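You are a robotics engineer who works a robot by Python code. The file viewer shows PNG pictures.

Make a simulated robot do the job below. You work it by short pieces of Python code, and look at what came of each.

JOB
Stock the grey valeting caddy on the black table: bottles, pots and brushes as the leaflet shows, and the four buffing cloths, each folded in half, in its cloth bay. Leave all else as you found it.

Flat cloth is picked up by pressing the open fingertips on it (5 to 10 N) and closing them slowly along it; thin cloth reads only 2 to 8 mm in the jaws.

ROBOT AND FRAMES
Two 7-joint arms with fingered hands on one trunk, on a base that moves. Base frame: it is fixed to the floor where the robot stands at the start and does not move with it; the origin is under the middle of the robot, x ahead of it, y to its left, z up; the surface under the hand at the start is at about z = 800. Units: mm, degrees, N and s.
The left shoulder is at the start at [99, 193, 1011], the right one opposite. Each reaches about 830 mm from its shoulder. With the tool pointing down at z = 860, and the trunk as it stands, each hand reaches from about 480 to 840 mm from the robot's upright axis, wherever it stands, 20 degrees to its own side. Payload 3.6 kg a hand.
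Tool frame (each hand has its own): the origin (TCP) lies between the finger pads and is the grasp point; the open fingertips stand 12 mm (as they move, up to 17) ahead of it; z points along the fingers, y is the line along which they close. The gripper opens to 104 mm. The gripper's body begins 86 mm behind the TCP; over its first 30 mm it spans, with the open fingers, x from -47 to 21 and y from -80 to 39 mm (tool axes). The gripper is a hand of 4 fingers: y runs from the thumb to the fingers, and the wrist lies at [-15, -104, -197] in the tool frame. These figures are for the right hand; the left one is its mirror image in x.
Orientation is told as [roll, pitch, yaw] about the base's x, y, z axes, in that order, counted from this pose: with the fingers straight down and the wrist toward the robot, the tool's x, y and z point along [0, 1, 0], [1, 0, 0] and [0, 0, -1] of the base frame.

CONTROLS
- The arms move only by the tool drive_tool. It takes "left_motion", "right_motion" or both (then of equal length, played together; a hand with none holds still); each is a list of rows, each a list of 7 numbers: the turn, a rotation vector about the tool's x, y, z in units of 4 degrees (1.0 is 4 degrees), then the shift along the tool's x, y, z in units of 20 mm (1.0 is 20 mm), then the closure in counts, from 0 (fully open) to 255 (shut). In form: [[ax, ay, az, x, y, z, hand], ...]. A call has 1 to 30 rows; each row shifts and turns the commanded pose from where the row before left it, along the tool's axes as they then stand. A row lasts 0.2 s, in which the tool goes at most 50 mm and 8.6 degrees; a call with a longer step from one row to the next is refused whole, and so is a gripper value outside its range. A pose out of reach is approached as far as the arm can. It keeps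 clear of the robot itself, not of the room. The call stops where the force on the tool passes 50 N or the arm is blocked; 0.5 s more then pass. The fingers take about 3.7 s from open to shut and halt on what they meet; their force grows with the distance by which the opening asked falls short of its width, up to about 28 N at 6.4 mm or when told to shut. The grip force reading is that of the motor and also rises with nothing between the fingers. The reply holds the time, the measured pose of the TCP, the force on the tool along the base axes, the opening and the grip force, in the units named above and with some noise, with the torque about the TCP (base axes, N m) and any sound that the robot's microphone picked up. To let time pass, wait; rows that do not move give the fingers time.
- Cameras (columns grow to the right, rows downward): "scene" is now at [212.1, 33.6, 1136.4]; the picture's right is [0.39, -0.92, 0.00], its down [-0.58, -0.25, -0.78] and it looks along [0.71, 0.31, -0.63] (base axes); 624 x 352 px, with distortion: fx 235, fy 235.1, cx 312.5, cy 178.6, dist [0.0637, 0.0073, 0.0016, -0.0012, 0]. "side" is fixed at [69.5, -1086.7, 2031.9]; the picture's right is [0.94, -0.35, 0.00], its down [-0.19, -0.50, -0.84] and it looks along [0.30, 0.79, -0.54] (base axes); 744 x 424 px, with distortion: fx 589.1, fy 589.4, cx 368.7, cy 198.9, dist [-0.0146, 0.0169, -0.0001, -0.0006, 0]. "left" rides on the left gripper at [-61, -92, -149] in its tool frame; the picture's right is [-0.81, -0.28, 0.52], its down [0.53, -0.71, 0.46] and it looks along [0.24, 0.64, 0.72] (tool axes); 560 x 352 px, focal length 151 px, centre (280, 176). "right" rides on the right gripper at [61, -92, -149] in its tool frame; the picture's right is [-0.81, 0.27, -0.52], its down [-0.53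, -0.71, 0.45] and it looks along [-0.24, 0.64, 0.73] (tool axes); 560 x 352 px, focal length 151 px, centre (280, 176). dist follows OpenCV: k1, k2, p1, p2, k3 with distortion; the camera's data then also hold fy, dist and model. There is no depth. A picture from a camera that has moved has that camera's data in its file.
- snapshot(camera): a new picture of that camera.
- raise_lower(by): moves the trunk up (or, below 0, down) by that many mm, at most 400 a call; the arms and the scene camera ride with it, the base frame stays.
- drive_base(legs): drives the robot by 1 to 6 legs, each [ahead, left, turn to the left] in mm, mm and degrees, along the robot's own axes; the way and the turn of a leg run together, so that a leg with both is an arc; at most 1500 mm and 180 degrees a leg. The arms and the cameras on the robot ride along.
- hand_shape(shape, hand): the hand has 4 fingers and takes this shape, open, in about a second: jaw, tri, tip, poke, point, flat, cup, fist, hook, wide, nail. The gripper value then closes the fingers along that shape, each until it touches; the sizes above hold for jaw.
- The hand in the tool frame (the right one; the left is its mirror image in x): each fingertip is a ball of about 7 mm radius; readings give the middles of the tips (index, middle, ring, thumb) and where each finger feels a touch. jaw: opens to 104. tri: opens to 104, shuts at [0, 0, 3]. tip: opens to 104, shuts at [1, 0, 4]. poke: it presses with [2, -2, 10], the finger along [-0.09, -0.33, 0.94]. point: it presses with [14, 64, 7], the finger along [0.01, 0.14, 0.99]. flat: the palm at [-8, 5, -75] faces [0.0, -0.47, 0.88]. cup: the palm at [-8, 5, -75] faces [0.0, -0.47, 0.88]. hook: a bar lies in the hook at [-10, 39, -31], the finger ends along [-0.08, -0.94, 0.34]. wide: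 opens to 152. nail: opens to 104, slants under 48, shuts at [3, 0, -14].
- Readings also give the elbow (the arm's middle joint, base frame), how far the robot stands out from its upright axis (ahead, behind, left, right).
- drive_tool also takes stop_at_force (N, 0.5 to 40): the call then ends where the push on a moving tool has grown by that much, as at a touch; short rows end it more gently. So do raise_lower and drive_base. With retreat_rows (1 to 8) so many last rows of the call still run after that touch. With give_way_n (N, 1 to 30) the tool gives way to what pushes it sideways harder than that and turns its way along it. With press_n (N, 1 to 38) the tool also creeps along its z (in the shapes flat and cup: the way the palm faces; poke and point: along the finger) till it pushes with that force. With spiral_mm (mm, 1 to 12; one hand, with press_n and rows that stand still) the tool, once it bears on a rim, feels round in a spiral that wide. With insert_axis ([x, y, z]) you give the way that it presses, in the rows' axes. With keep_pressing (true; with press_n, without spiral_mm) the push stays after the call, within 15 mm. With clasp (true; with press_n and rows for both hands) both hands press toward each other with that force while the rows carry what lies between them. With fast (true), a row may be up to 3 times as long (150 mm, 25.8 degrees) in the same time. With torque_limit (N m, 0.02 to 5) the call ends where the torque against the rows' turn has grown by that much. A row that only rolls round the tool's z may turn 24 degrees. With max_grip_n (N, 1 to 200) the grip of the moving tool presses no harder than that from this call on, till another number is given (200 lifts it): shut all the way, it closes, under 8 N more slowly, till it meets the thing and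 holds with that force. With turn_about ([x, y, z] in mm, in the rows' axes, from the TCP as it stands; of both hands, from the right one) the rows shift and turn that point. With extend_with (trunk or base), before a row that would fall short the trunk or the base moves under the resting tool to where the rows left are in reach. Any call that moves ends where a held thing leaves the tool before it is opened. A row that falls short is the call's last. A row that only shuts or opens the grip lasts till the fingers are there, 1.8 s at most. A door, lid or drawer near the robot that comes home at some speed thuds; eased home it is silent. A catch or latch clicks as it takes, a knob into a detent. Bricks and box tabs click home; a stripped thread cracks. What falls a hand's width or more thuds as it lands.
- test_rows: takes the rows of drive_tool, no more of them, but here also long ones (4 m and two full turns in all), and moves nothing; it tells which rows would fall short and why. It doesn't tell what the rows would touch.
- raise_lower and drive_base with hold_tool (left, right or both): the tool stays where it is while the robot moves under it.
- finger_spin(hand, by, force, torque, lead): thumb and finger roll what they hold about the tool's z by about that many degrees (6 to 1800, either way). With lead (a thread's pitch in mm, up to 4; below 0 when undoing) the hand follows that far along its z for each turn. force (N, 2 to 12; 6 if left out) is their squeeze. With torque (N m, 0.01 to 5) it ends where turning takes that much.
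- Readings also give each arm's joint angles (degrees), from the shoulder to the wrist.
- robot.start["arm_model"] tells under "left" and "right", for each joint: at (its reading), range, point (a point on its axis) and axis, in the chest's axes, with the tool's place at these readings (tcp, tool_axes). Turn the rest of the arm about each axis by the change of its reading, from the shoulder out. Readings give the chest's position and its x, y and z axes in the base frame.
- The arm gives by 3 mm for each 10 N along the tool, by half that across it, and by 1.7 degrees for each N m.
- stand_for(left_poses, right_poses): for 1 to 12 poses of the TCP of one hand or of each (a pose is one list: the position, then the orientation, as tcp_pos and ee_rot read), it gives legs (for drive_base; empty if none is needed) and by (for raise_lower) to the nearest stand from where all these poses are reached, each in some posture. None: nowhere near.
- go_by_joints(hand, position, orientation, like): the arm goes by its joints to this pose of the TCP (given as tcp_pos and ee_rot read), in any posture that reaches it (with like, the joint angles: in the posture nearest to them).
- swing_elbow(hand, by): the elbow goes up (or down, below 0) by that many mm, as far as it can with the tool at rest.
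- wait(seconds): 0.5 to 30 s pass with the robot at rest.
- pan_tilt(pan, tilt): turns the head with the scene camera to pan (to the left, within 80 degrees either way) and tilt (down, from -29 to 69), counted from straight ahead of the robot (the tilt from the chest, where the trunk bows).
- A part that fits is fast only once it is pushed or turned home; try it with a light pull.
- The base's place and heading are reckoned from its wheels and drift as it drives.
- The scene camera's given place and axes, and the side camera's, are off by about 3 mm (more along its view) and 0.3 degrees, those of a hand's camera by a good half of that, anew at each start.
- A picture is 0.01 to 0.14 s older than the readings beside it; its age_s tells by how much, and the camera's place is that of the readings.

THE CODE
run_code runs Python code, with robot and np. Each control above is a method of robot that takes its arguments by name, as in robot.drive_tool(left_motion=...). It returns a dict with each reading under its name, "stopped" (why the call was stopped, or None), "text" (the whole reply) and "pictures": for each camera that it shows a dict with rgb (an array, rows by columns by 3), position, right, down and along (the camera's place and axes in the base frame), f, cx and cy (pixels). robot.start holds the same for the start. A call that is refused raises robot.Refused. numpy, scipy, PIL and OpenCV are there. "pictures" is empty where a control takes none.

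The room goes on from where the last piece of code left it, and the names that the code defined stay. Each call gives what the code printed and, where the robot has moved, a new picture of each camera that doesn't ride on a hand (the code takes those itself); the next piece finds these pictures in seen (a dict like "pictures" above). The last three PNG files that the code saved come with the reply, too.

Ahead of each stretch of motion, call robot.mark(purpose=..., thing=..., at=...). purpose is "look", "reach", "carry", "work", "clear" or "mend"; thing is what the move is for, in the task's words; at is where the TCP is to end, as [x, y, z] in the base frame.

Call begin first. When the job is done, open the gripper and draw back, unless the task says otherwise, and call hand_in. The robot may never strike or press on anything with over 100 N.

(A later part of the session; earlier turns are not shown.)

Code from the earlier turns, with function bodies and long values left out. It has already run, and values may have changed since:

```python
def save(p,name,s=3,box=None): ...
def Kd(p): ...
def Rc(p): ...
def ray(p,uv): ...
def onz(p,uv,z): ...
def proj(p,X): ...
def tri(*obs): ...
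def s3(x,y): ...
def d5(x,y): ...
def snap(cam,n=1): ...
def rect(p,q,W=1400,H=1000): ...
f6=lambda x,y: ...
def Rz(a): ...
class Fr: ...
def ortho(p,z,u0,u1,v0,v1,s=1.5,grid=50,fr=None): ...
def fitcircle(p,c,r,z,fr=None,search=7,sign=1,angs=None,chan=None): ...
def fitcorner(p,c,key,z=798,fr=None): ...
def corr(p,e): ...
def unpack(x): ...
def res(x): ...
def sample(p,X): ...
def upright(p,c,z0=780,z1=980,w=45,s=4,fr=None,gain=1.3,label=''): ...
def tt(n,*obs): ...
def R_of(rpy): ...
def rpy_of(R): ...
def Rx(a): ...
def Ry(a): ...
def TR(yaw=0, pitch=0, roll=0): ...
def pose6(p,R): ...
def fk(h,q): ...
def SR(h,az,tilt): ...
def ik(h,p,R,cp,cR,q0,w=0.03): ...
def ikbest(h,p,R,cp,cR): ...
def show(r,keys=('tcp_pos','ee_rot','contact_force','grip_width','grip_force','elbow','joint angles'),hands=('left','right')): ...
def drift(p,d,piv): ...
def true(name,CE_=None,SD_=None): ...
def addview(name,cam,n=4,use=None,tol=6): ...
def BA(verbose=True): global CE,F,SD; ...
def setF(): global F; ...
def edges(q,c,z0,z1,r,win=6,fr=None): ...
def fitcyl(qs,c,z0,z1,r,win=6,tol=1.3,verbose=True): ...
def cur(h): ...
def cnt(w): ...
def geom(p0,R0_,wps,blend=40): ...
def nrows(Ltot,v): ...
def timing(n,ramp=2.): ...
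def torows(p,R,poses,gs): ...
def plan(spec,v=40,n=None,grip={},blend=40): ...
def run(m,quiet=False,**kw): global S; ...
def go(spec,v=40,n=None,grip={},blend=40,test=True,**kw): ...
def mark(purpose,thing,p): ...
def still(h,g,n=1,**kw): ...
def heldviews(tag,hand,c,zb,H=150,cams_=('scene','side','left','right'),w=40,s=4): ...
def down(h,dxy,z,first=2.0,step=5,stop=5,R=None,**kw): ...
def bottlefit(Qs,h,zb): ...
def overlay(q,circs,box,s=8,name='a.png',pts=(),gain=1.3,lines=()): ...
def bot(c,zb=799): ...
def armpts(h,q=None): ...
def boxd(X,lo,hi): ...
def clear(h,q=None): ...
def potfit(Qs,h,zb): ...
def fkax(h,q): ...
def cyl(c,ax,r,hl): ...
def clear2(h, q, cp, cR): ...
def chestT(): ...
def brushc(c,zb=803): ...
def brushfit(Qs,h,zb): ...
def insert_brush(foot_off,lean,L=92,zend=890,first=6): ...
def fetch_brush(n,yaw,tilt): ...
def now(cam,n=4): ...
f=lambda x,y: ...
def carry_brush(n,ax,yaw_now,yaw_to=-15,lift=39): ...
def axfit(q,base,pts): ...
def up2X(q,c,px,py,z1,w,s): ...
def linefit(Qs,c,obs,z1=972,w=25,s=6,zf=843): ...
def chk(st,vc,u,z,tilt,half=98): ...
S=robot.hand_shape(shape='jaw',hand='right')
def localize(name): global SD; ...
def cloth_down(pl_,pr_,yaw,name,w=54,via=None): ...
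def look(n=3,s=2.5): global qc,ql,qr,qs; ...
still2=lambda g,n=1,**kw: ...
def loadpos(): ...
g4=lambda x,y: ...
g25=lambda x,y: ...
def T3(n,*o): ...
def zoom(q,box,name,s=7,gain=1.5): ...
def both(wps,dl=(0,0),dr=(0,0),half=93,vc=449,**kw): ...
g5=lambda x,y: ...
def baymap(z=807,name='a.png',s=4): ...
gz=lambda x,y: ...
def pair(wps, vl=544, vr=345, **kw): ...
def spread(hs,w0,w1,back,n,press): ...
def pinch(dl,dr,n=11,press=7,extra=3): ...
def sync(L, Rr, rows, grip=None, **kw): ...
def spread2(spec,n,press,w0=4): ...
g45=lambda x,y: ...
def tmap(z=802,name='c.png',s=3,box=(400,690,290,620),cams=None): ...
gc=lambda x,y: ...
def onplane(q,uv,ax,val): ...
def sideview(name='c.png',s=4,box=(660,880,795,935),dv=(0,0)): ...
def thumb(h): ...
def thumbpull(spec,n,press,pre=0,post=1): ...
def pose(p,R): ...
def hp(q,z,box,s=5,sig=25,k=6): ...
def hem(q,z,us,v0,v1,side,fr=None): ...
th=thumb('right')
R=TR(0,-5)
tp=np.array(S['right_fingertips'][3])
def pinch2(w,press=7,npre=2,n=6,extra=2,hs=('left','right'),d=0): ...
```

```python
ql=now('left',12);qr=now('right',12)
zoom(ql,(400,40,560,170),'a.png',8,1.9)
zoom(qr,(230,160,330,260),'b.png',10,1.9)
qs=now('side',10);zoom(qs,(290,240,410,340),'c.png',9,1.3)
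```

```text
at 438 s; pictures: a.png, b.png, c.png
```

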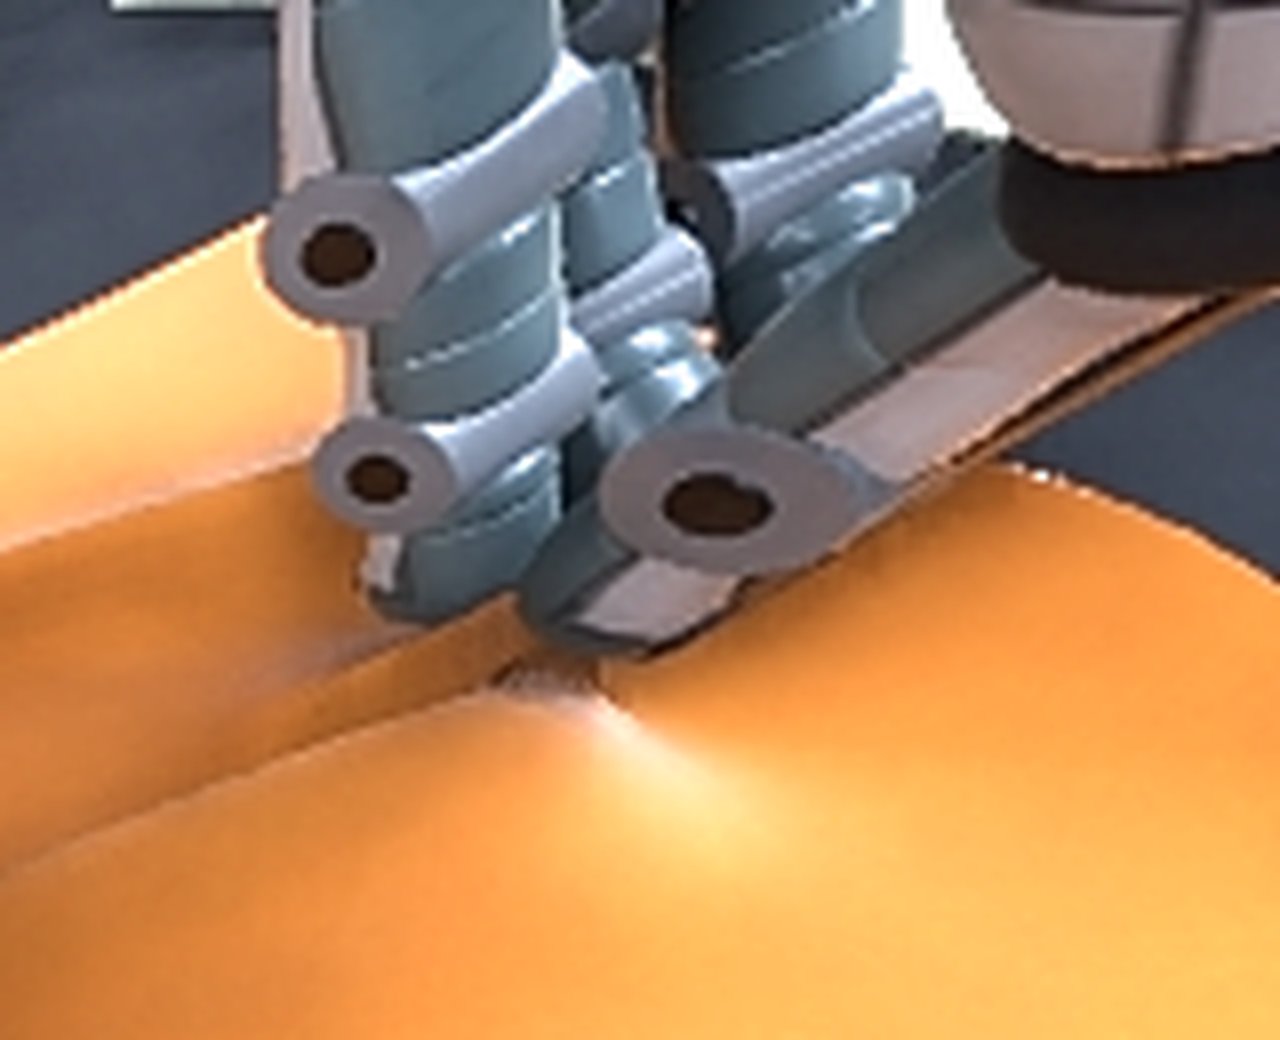

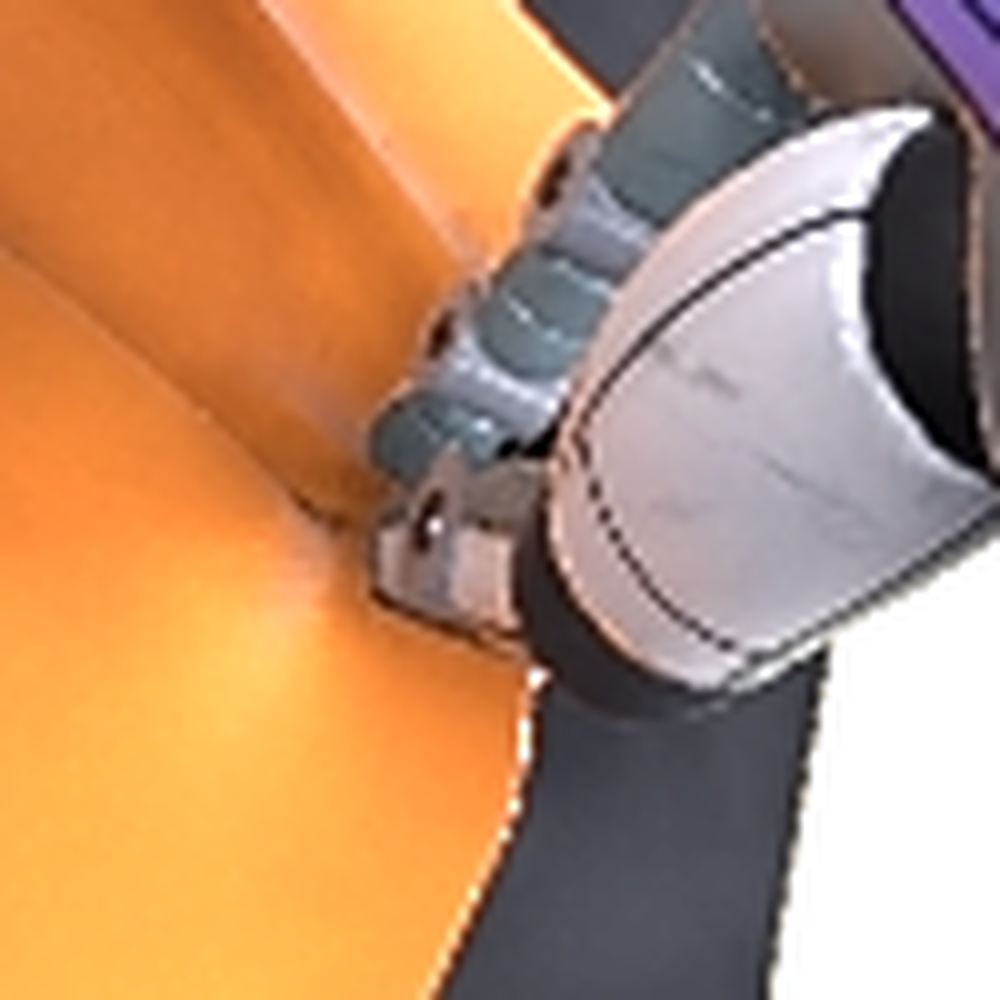

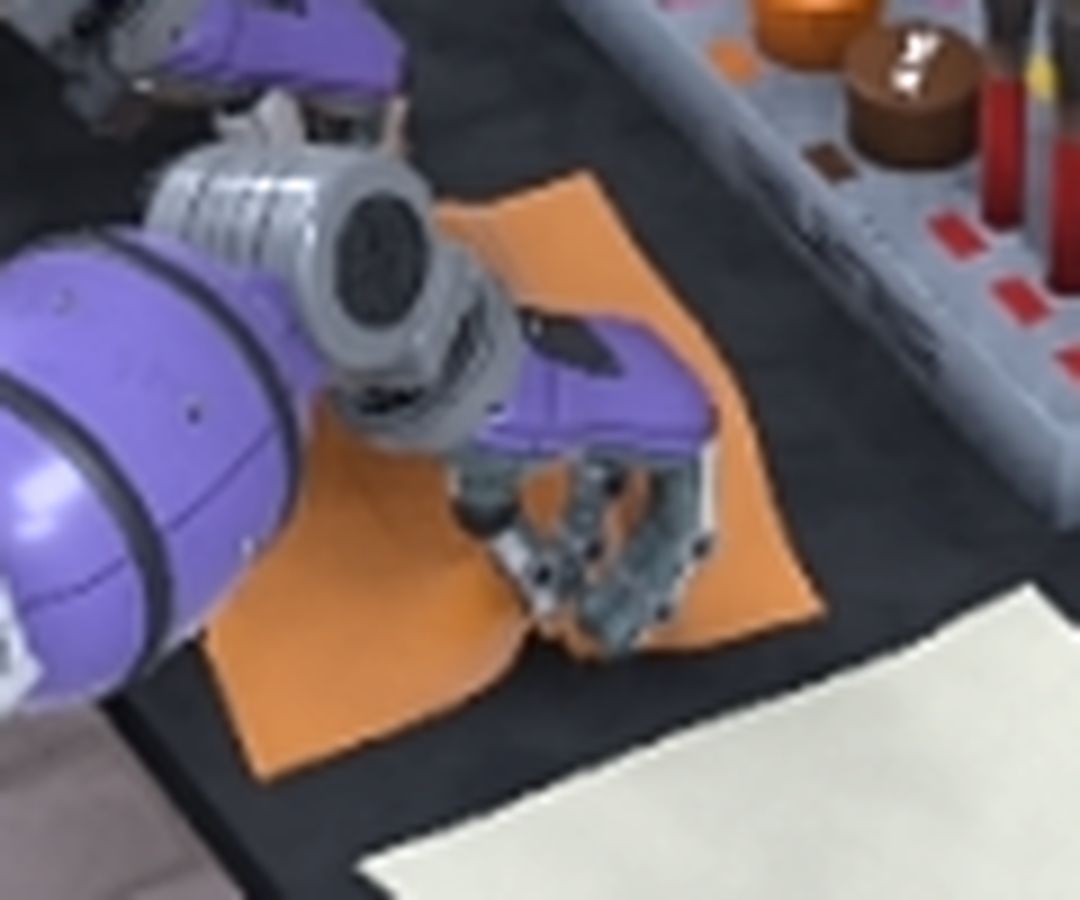

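```python
sync([((516,257,826),1),((514,254,835),1)],[((510,63,822),0),((510,64,838),0)],[3,7],grip={'left':([0,2,10],[255,255,cnt(50)]),'right':255.})
print(S['left_fingertips'],S['right_fingertips'])
look();tmap(801,'c.png',2.2,box=(360,670,10,310))
```

```text
t 440.5 stopped: None
  left T [513.7 253.7 832.8] rpy [ 0.1 -0.7  0.2] F [-0.5 -0.2 -0.2] w 49.3 g 0.2 elb [ 405.  557. 1020.] q [128. -10. -88.  86.  54. -95.  93.]
  right T [510.9  63.3 836.5] rpy [ 0.3 -0.2  0.1] F [-0.5  0.1 -0.4] w 0.0 g 27.6 elb [ 137.  -59. 1015.] q [ 120.   90.  -78.  117. -106.   61. -148.]
    left joints allow a turn about the tool's z of : [140.0, -30.0]
    right joints allow a turn about the tool's z of : [330.0, -10.0]
[[-5.6, 32.4, 4.0], [11.0, 32.2, 3.8], [27.0, 32.4, -0.2], [-1.0, -33.2, 3.5]] [[7.0, 0.2, 3.4], [-11.8, -1.7, 3.0], [-27.9, -1.1, 1.4], [0.2, -10.7, 2.2]]
at 441 s; pictures: scene, side, a.png, b.png, c.png
```

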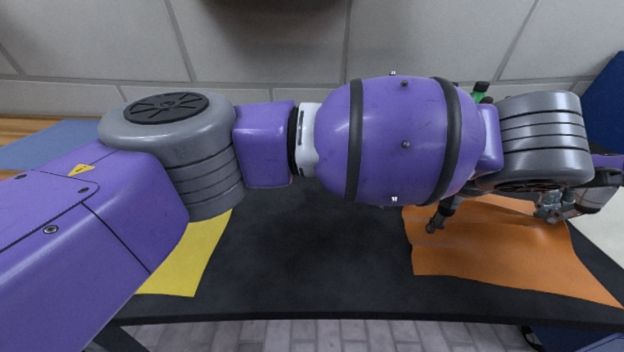

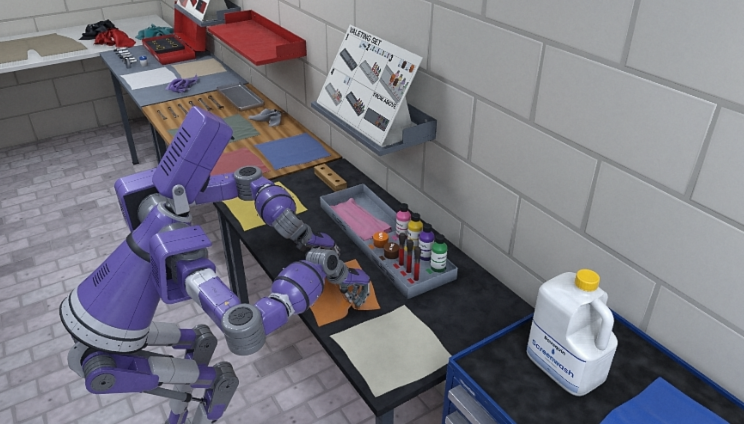

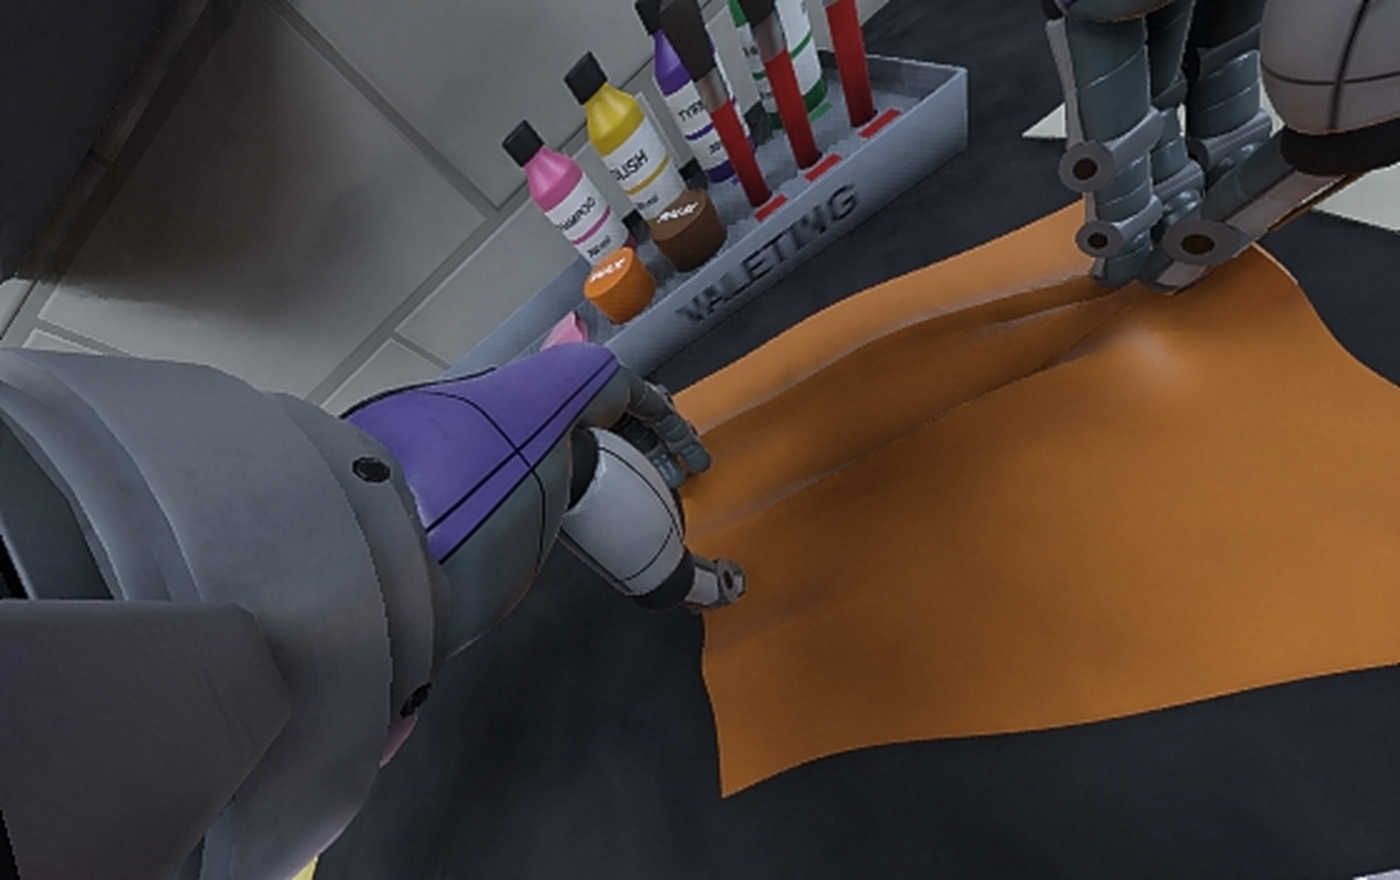

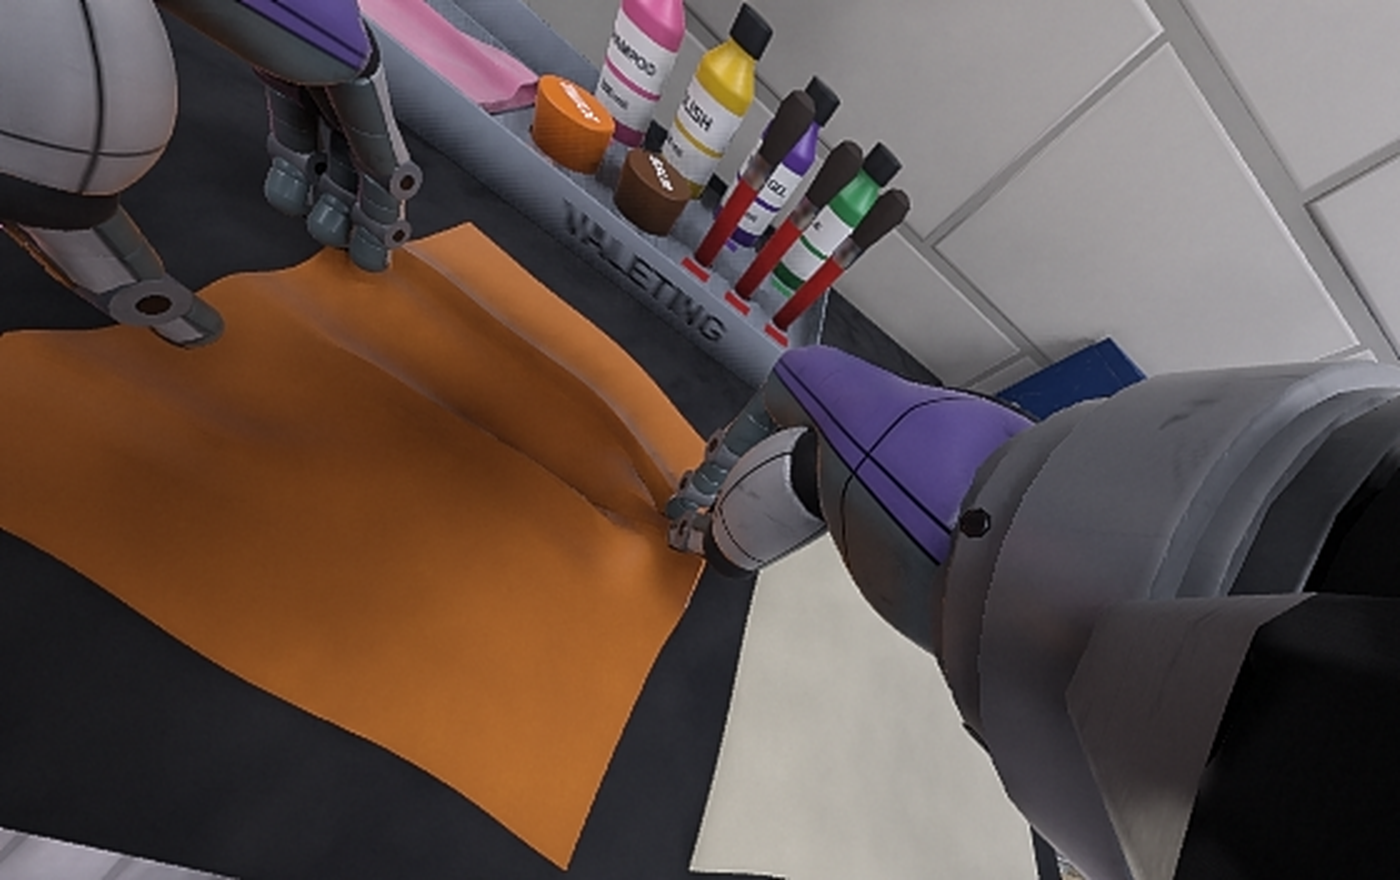

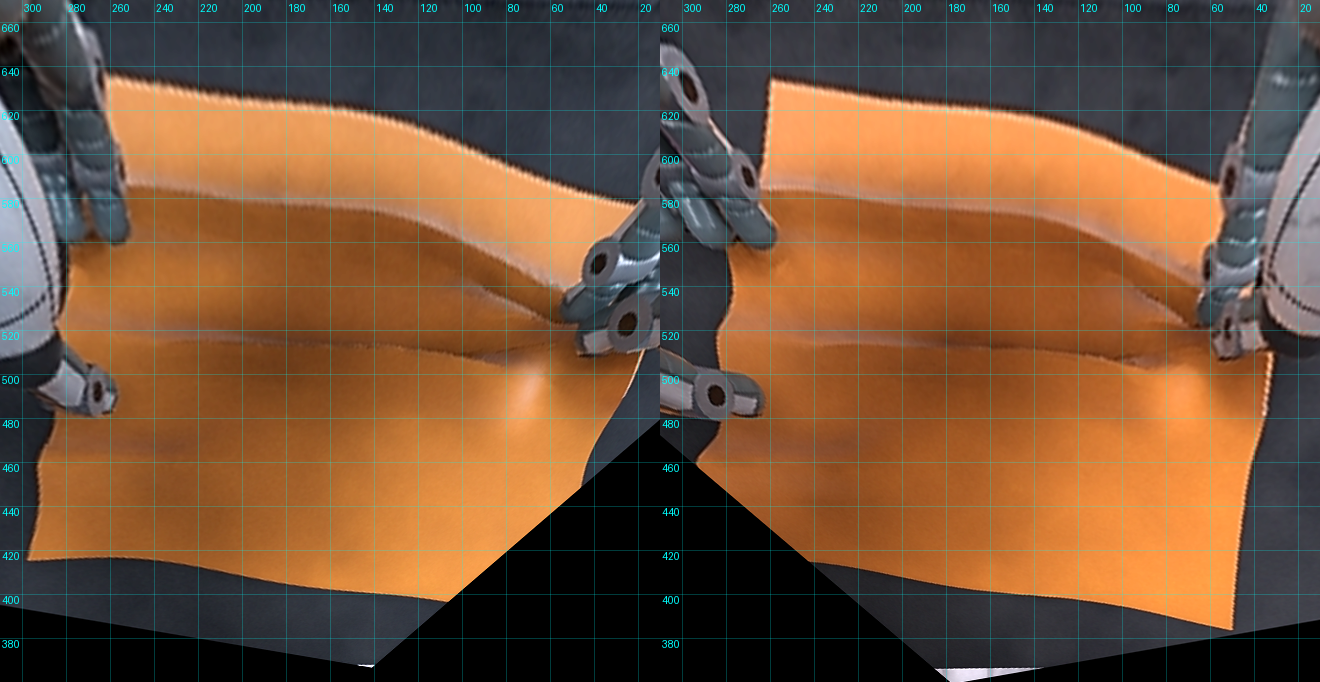

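```python
go({'right':[((511,70,880),TR(0,0))]},n=5)
look();tmap(801,'c.png',2.2,box=(360,670,10,310))
qs=now('side',10);zoom(qs,(290,240,410,340),'b.png',9,1.3)
```

```text
t 441.8 stopped: None
  right T [510.5  70.9 880.2] rpy [-0.3  0.3  0.1] F [-0.1 -0.2 -0.3] w 0.0 g 28.2 elb [ 147.  -58. 1019.] q [ 123.   88.  -73.  116. -103.   70. -149.]
    right joints allow a turn about the tool's z of : [330.0, -10.0]
at 442 s; pictures: scene, side, a.png, c.png, b.png
```

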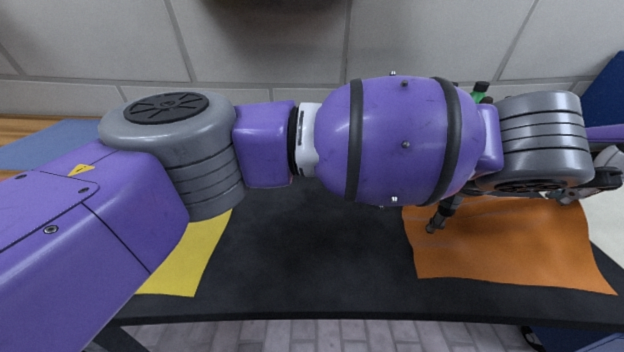

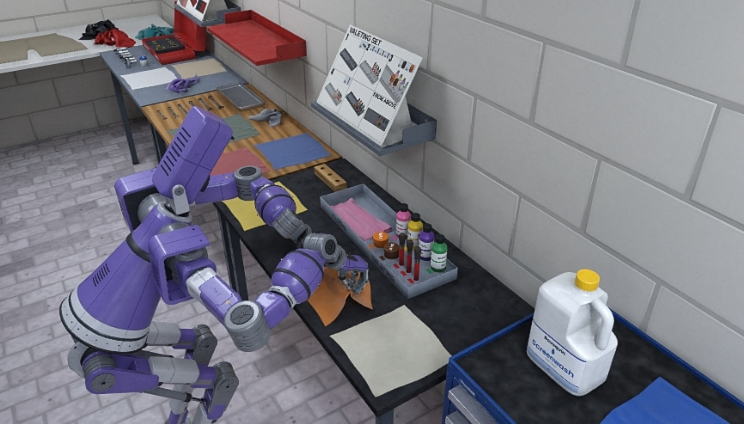

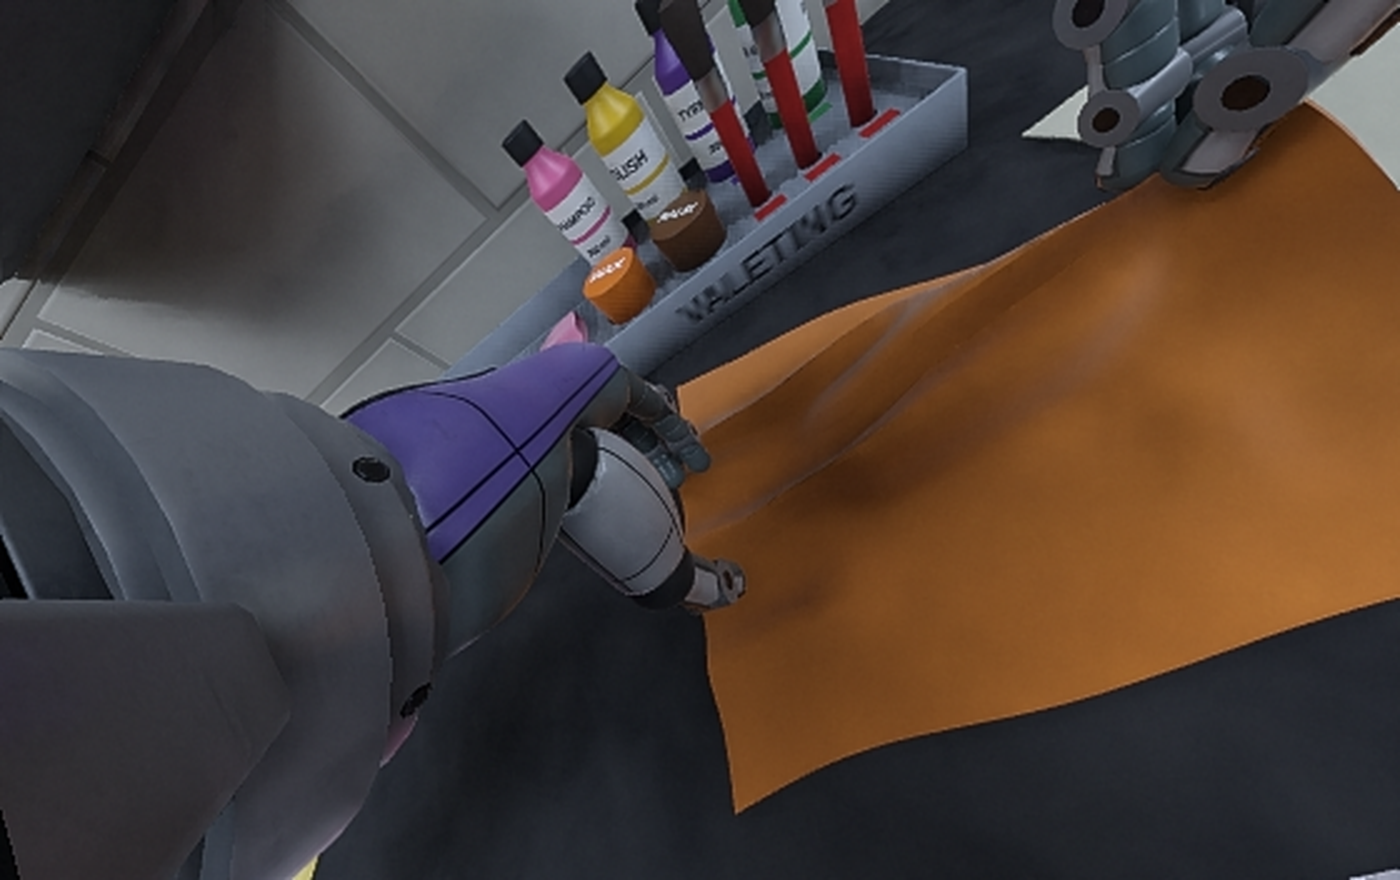

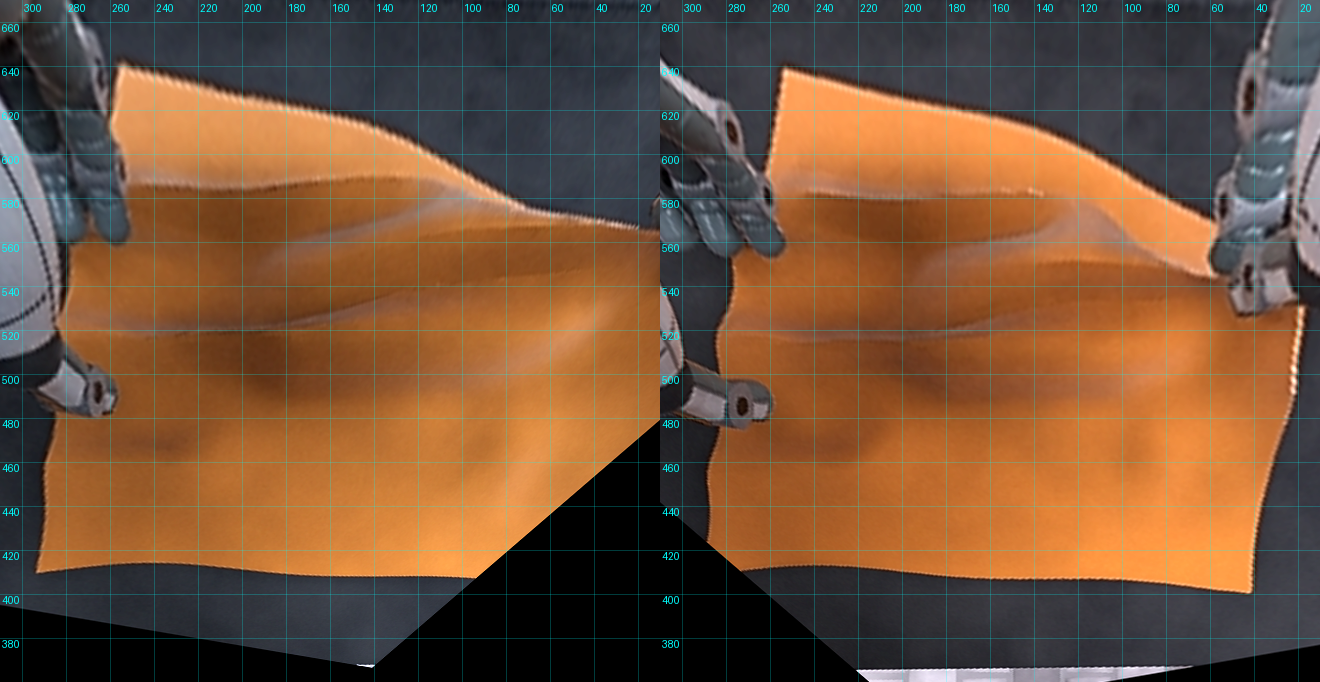

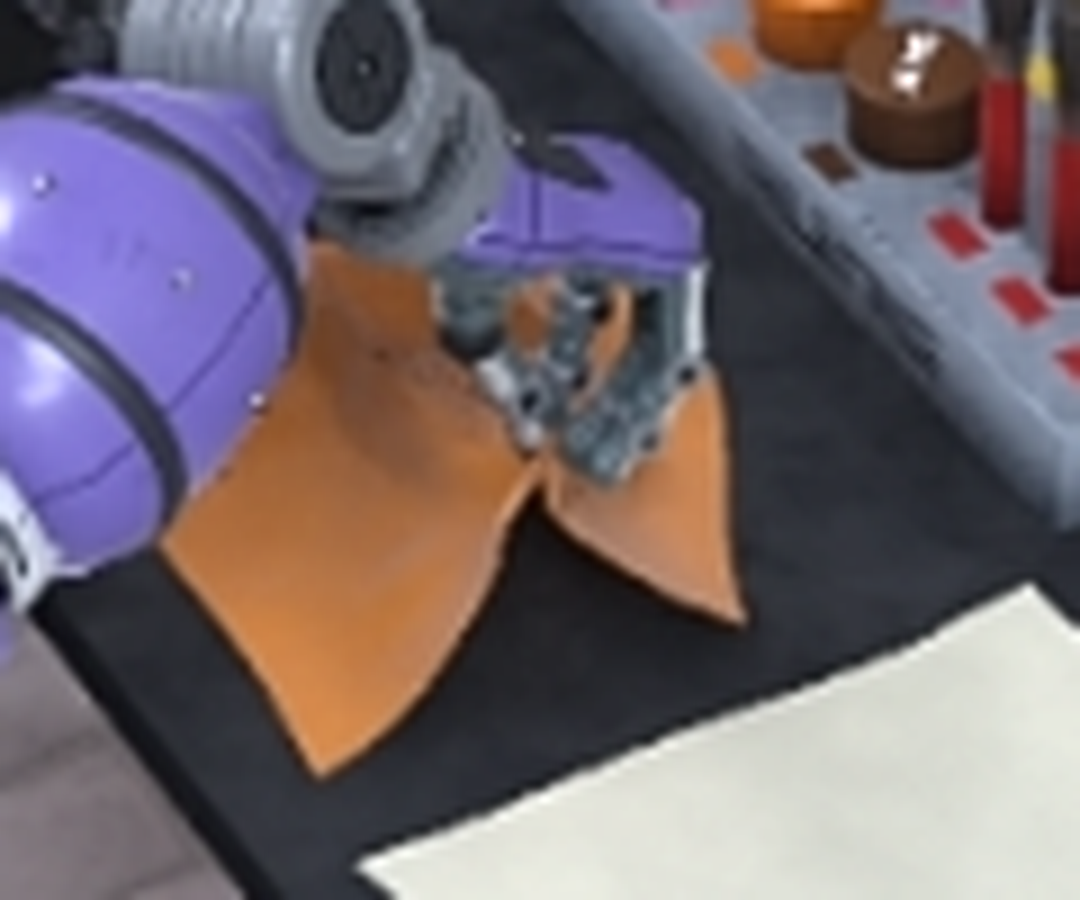

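```python
mark('reach','orange buffing cloth',(535,251,813))
go({'left':[((535,251,832),TR(0,-0.3),10),((535,251,815),TR(0,-0.3))]},n=6,grip={'left':cnt(43)})
print(S['left_fingertips'])
look();tmap(801,'c.png',2.2,box=(360,670,10,310))
```

```text
t 443.7 stopped: None
  left T [535.2 251.  815.1] rpy [-0.1 -0.6 -0.1] F [-0.7 -0.4  0.4] w 41.8 g 0.0 elb [ 405.  555. 1009.] q [126. -10. -89.  81.  51. -91.  90.]
    left joints allow a turn about the tool's z of : [120.0, -20.0]
[[-6.2, 27.9, 3.7], [11.1, 27.3, 3.7], [26.5, 29.1, 0.0], [0.3, -29.2, 3.2]]
at 444 s; pictures: scene, side, a.png, b.png, c.png
```

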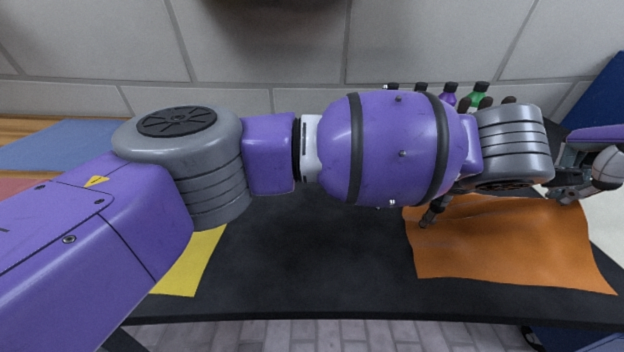

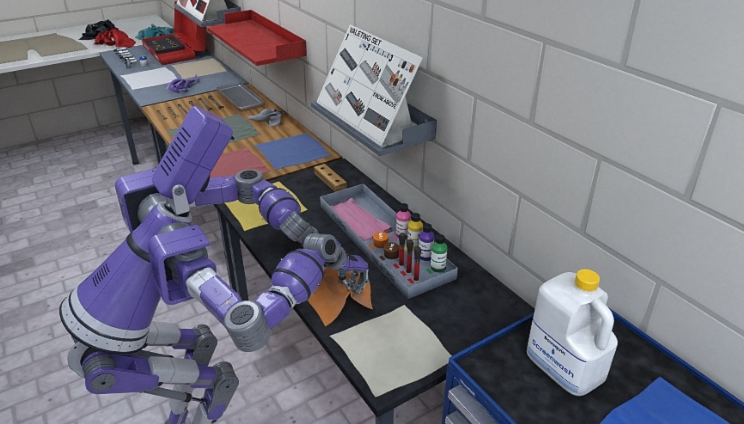

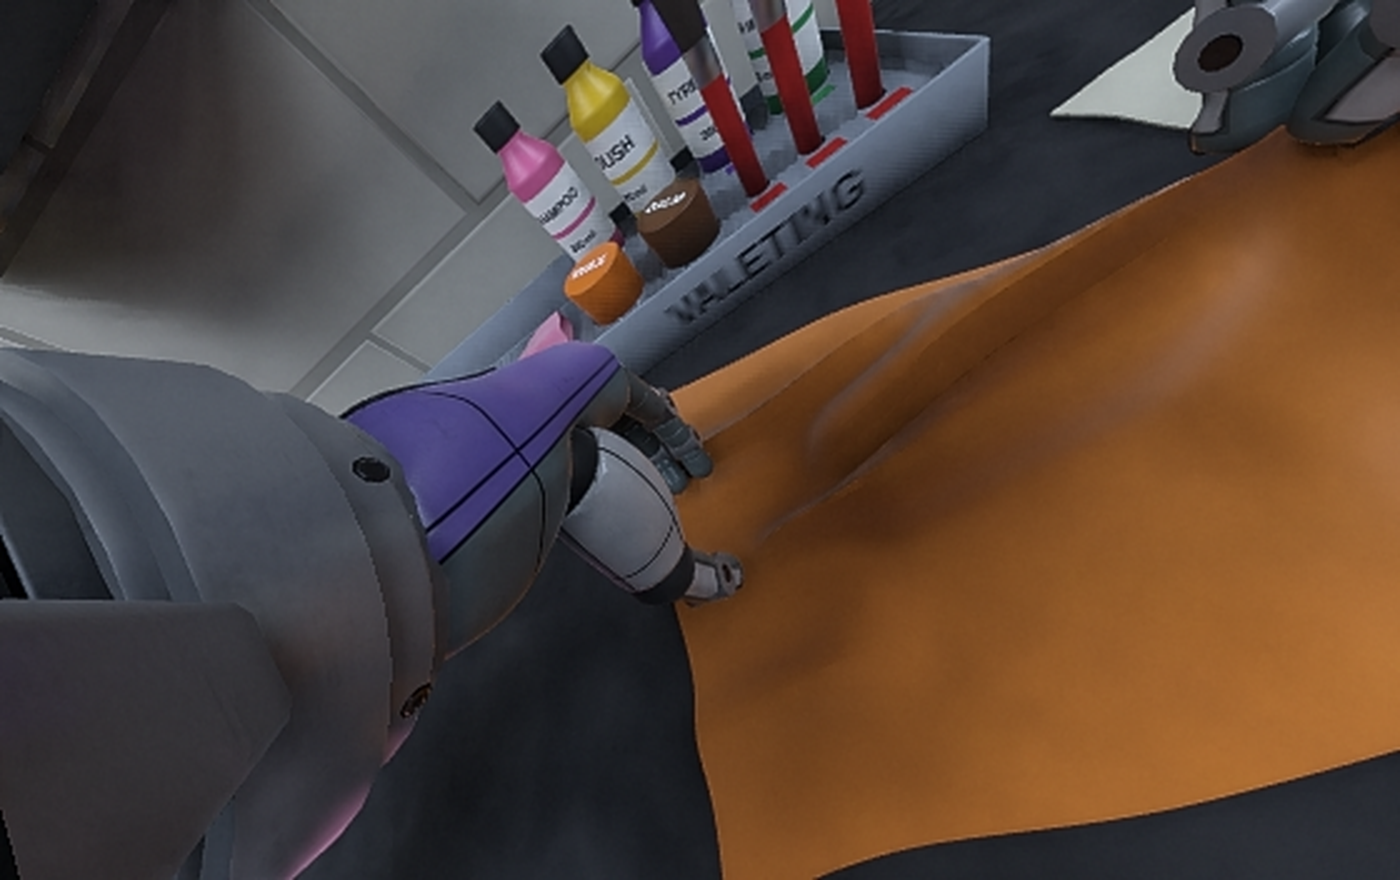

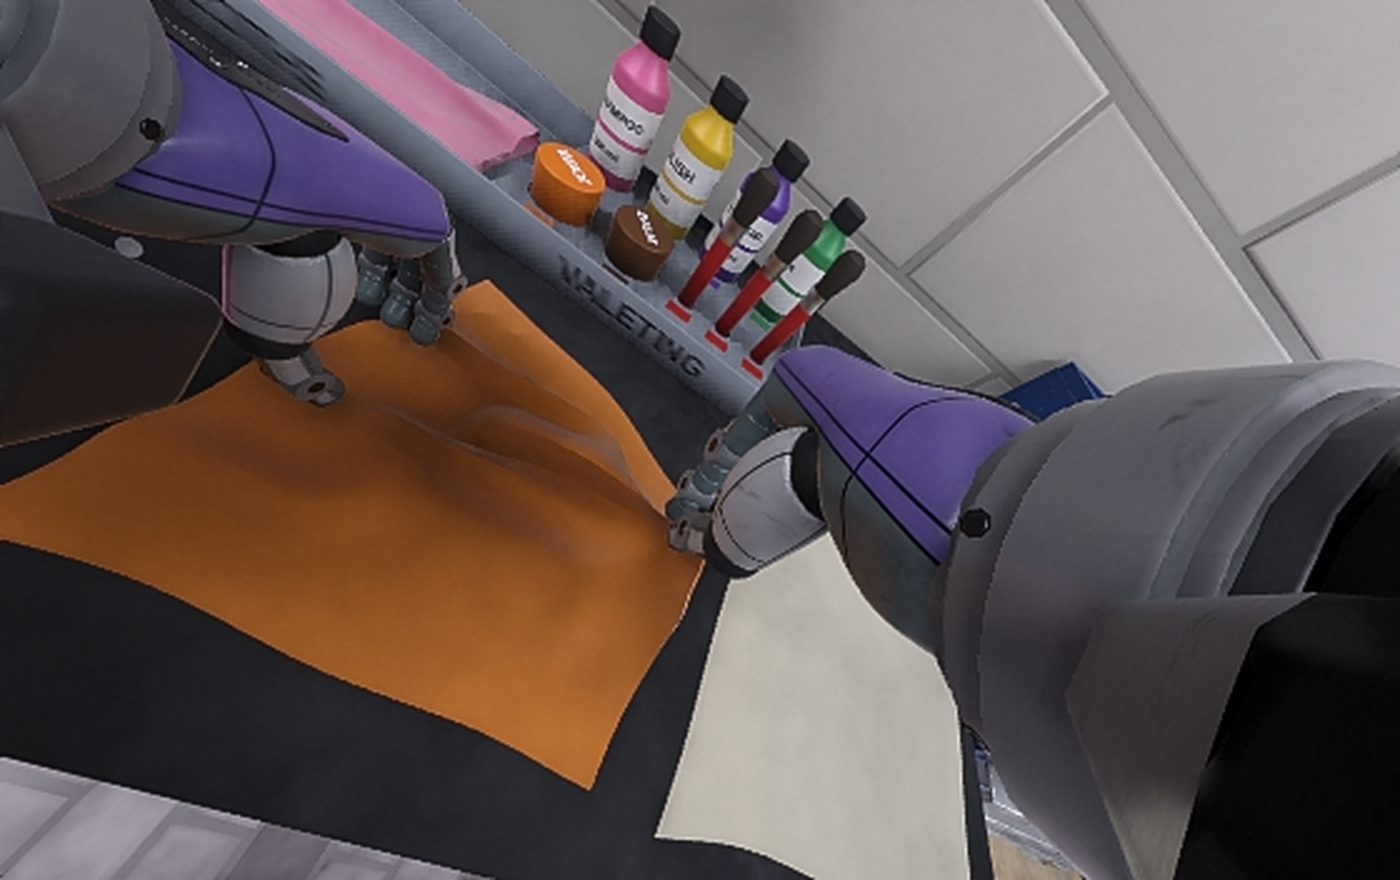

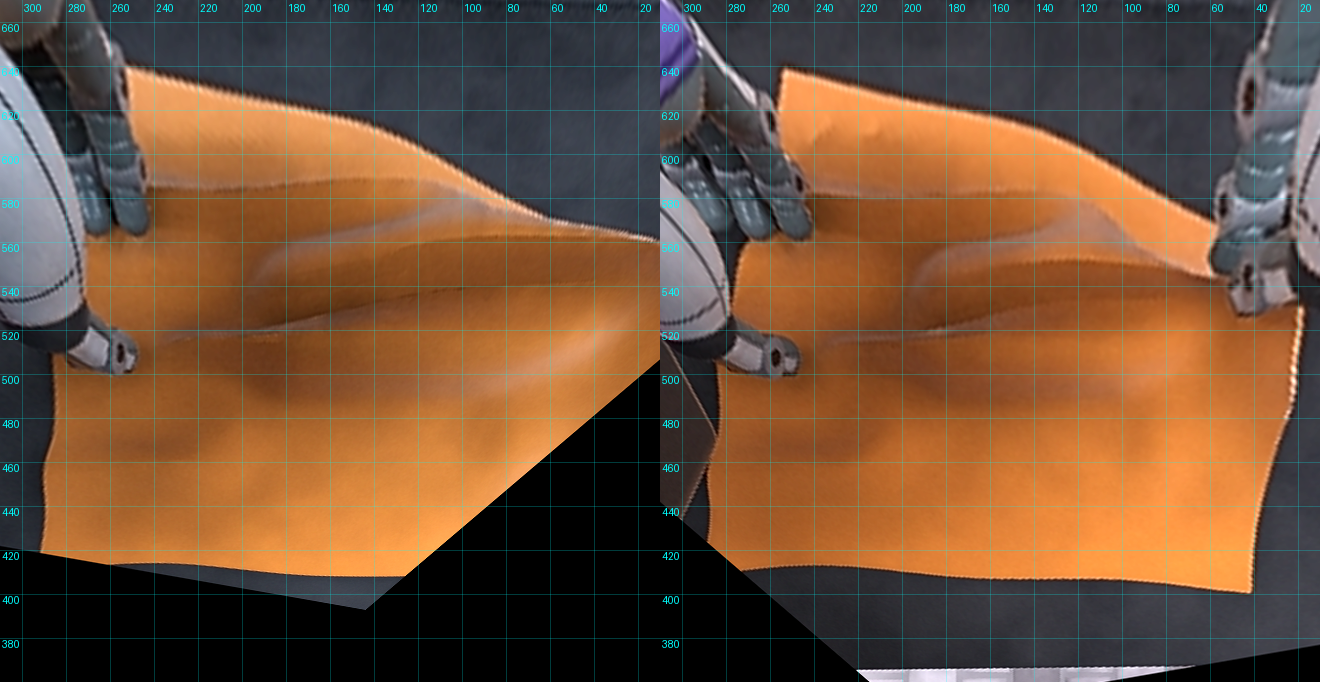

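```python
pinch2(43,press=7,npre=3,n=7,hs=('left',))
look();tmap(801,'c.png',2.2,box=(360,670,10,310))
```

```text
t 448.4 stopped: None
  left T [536.3 251.5 814.8] rpy [-0.1 -0.9 -0. ] F [ 1.4 -0.1  8.4] w 0.0 g 27.8 elb [ 405.  555. 1008.] q [126. -10. -89.  81.  51. -91.  90.]
    left_mean force : [1.05, 0.4, 8.44]
    right_mean force : [-0.18, 0.09, -0.48]
    left joints allow a turn about the tool's z of : [120.0, -20.0]
[[-5.9, 5.9, 3.8], [9.4, 2.7, 4.1], [27.5, -0.3, -0.1], [-3.4, -8.2, 1.2]] [[7.0, 0.2, 3.4], [-11.8, -1.7, 3.0], [-27.9, 0.2, 1.4], [0.2, -10.7, 2.2]]
at 448 s; pictures: scene, side, a.png, b.png, c.png
```

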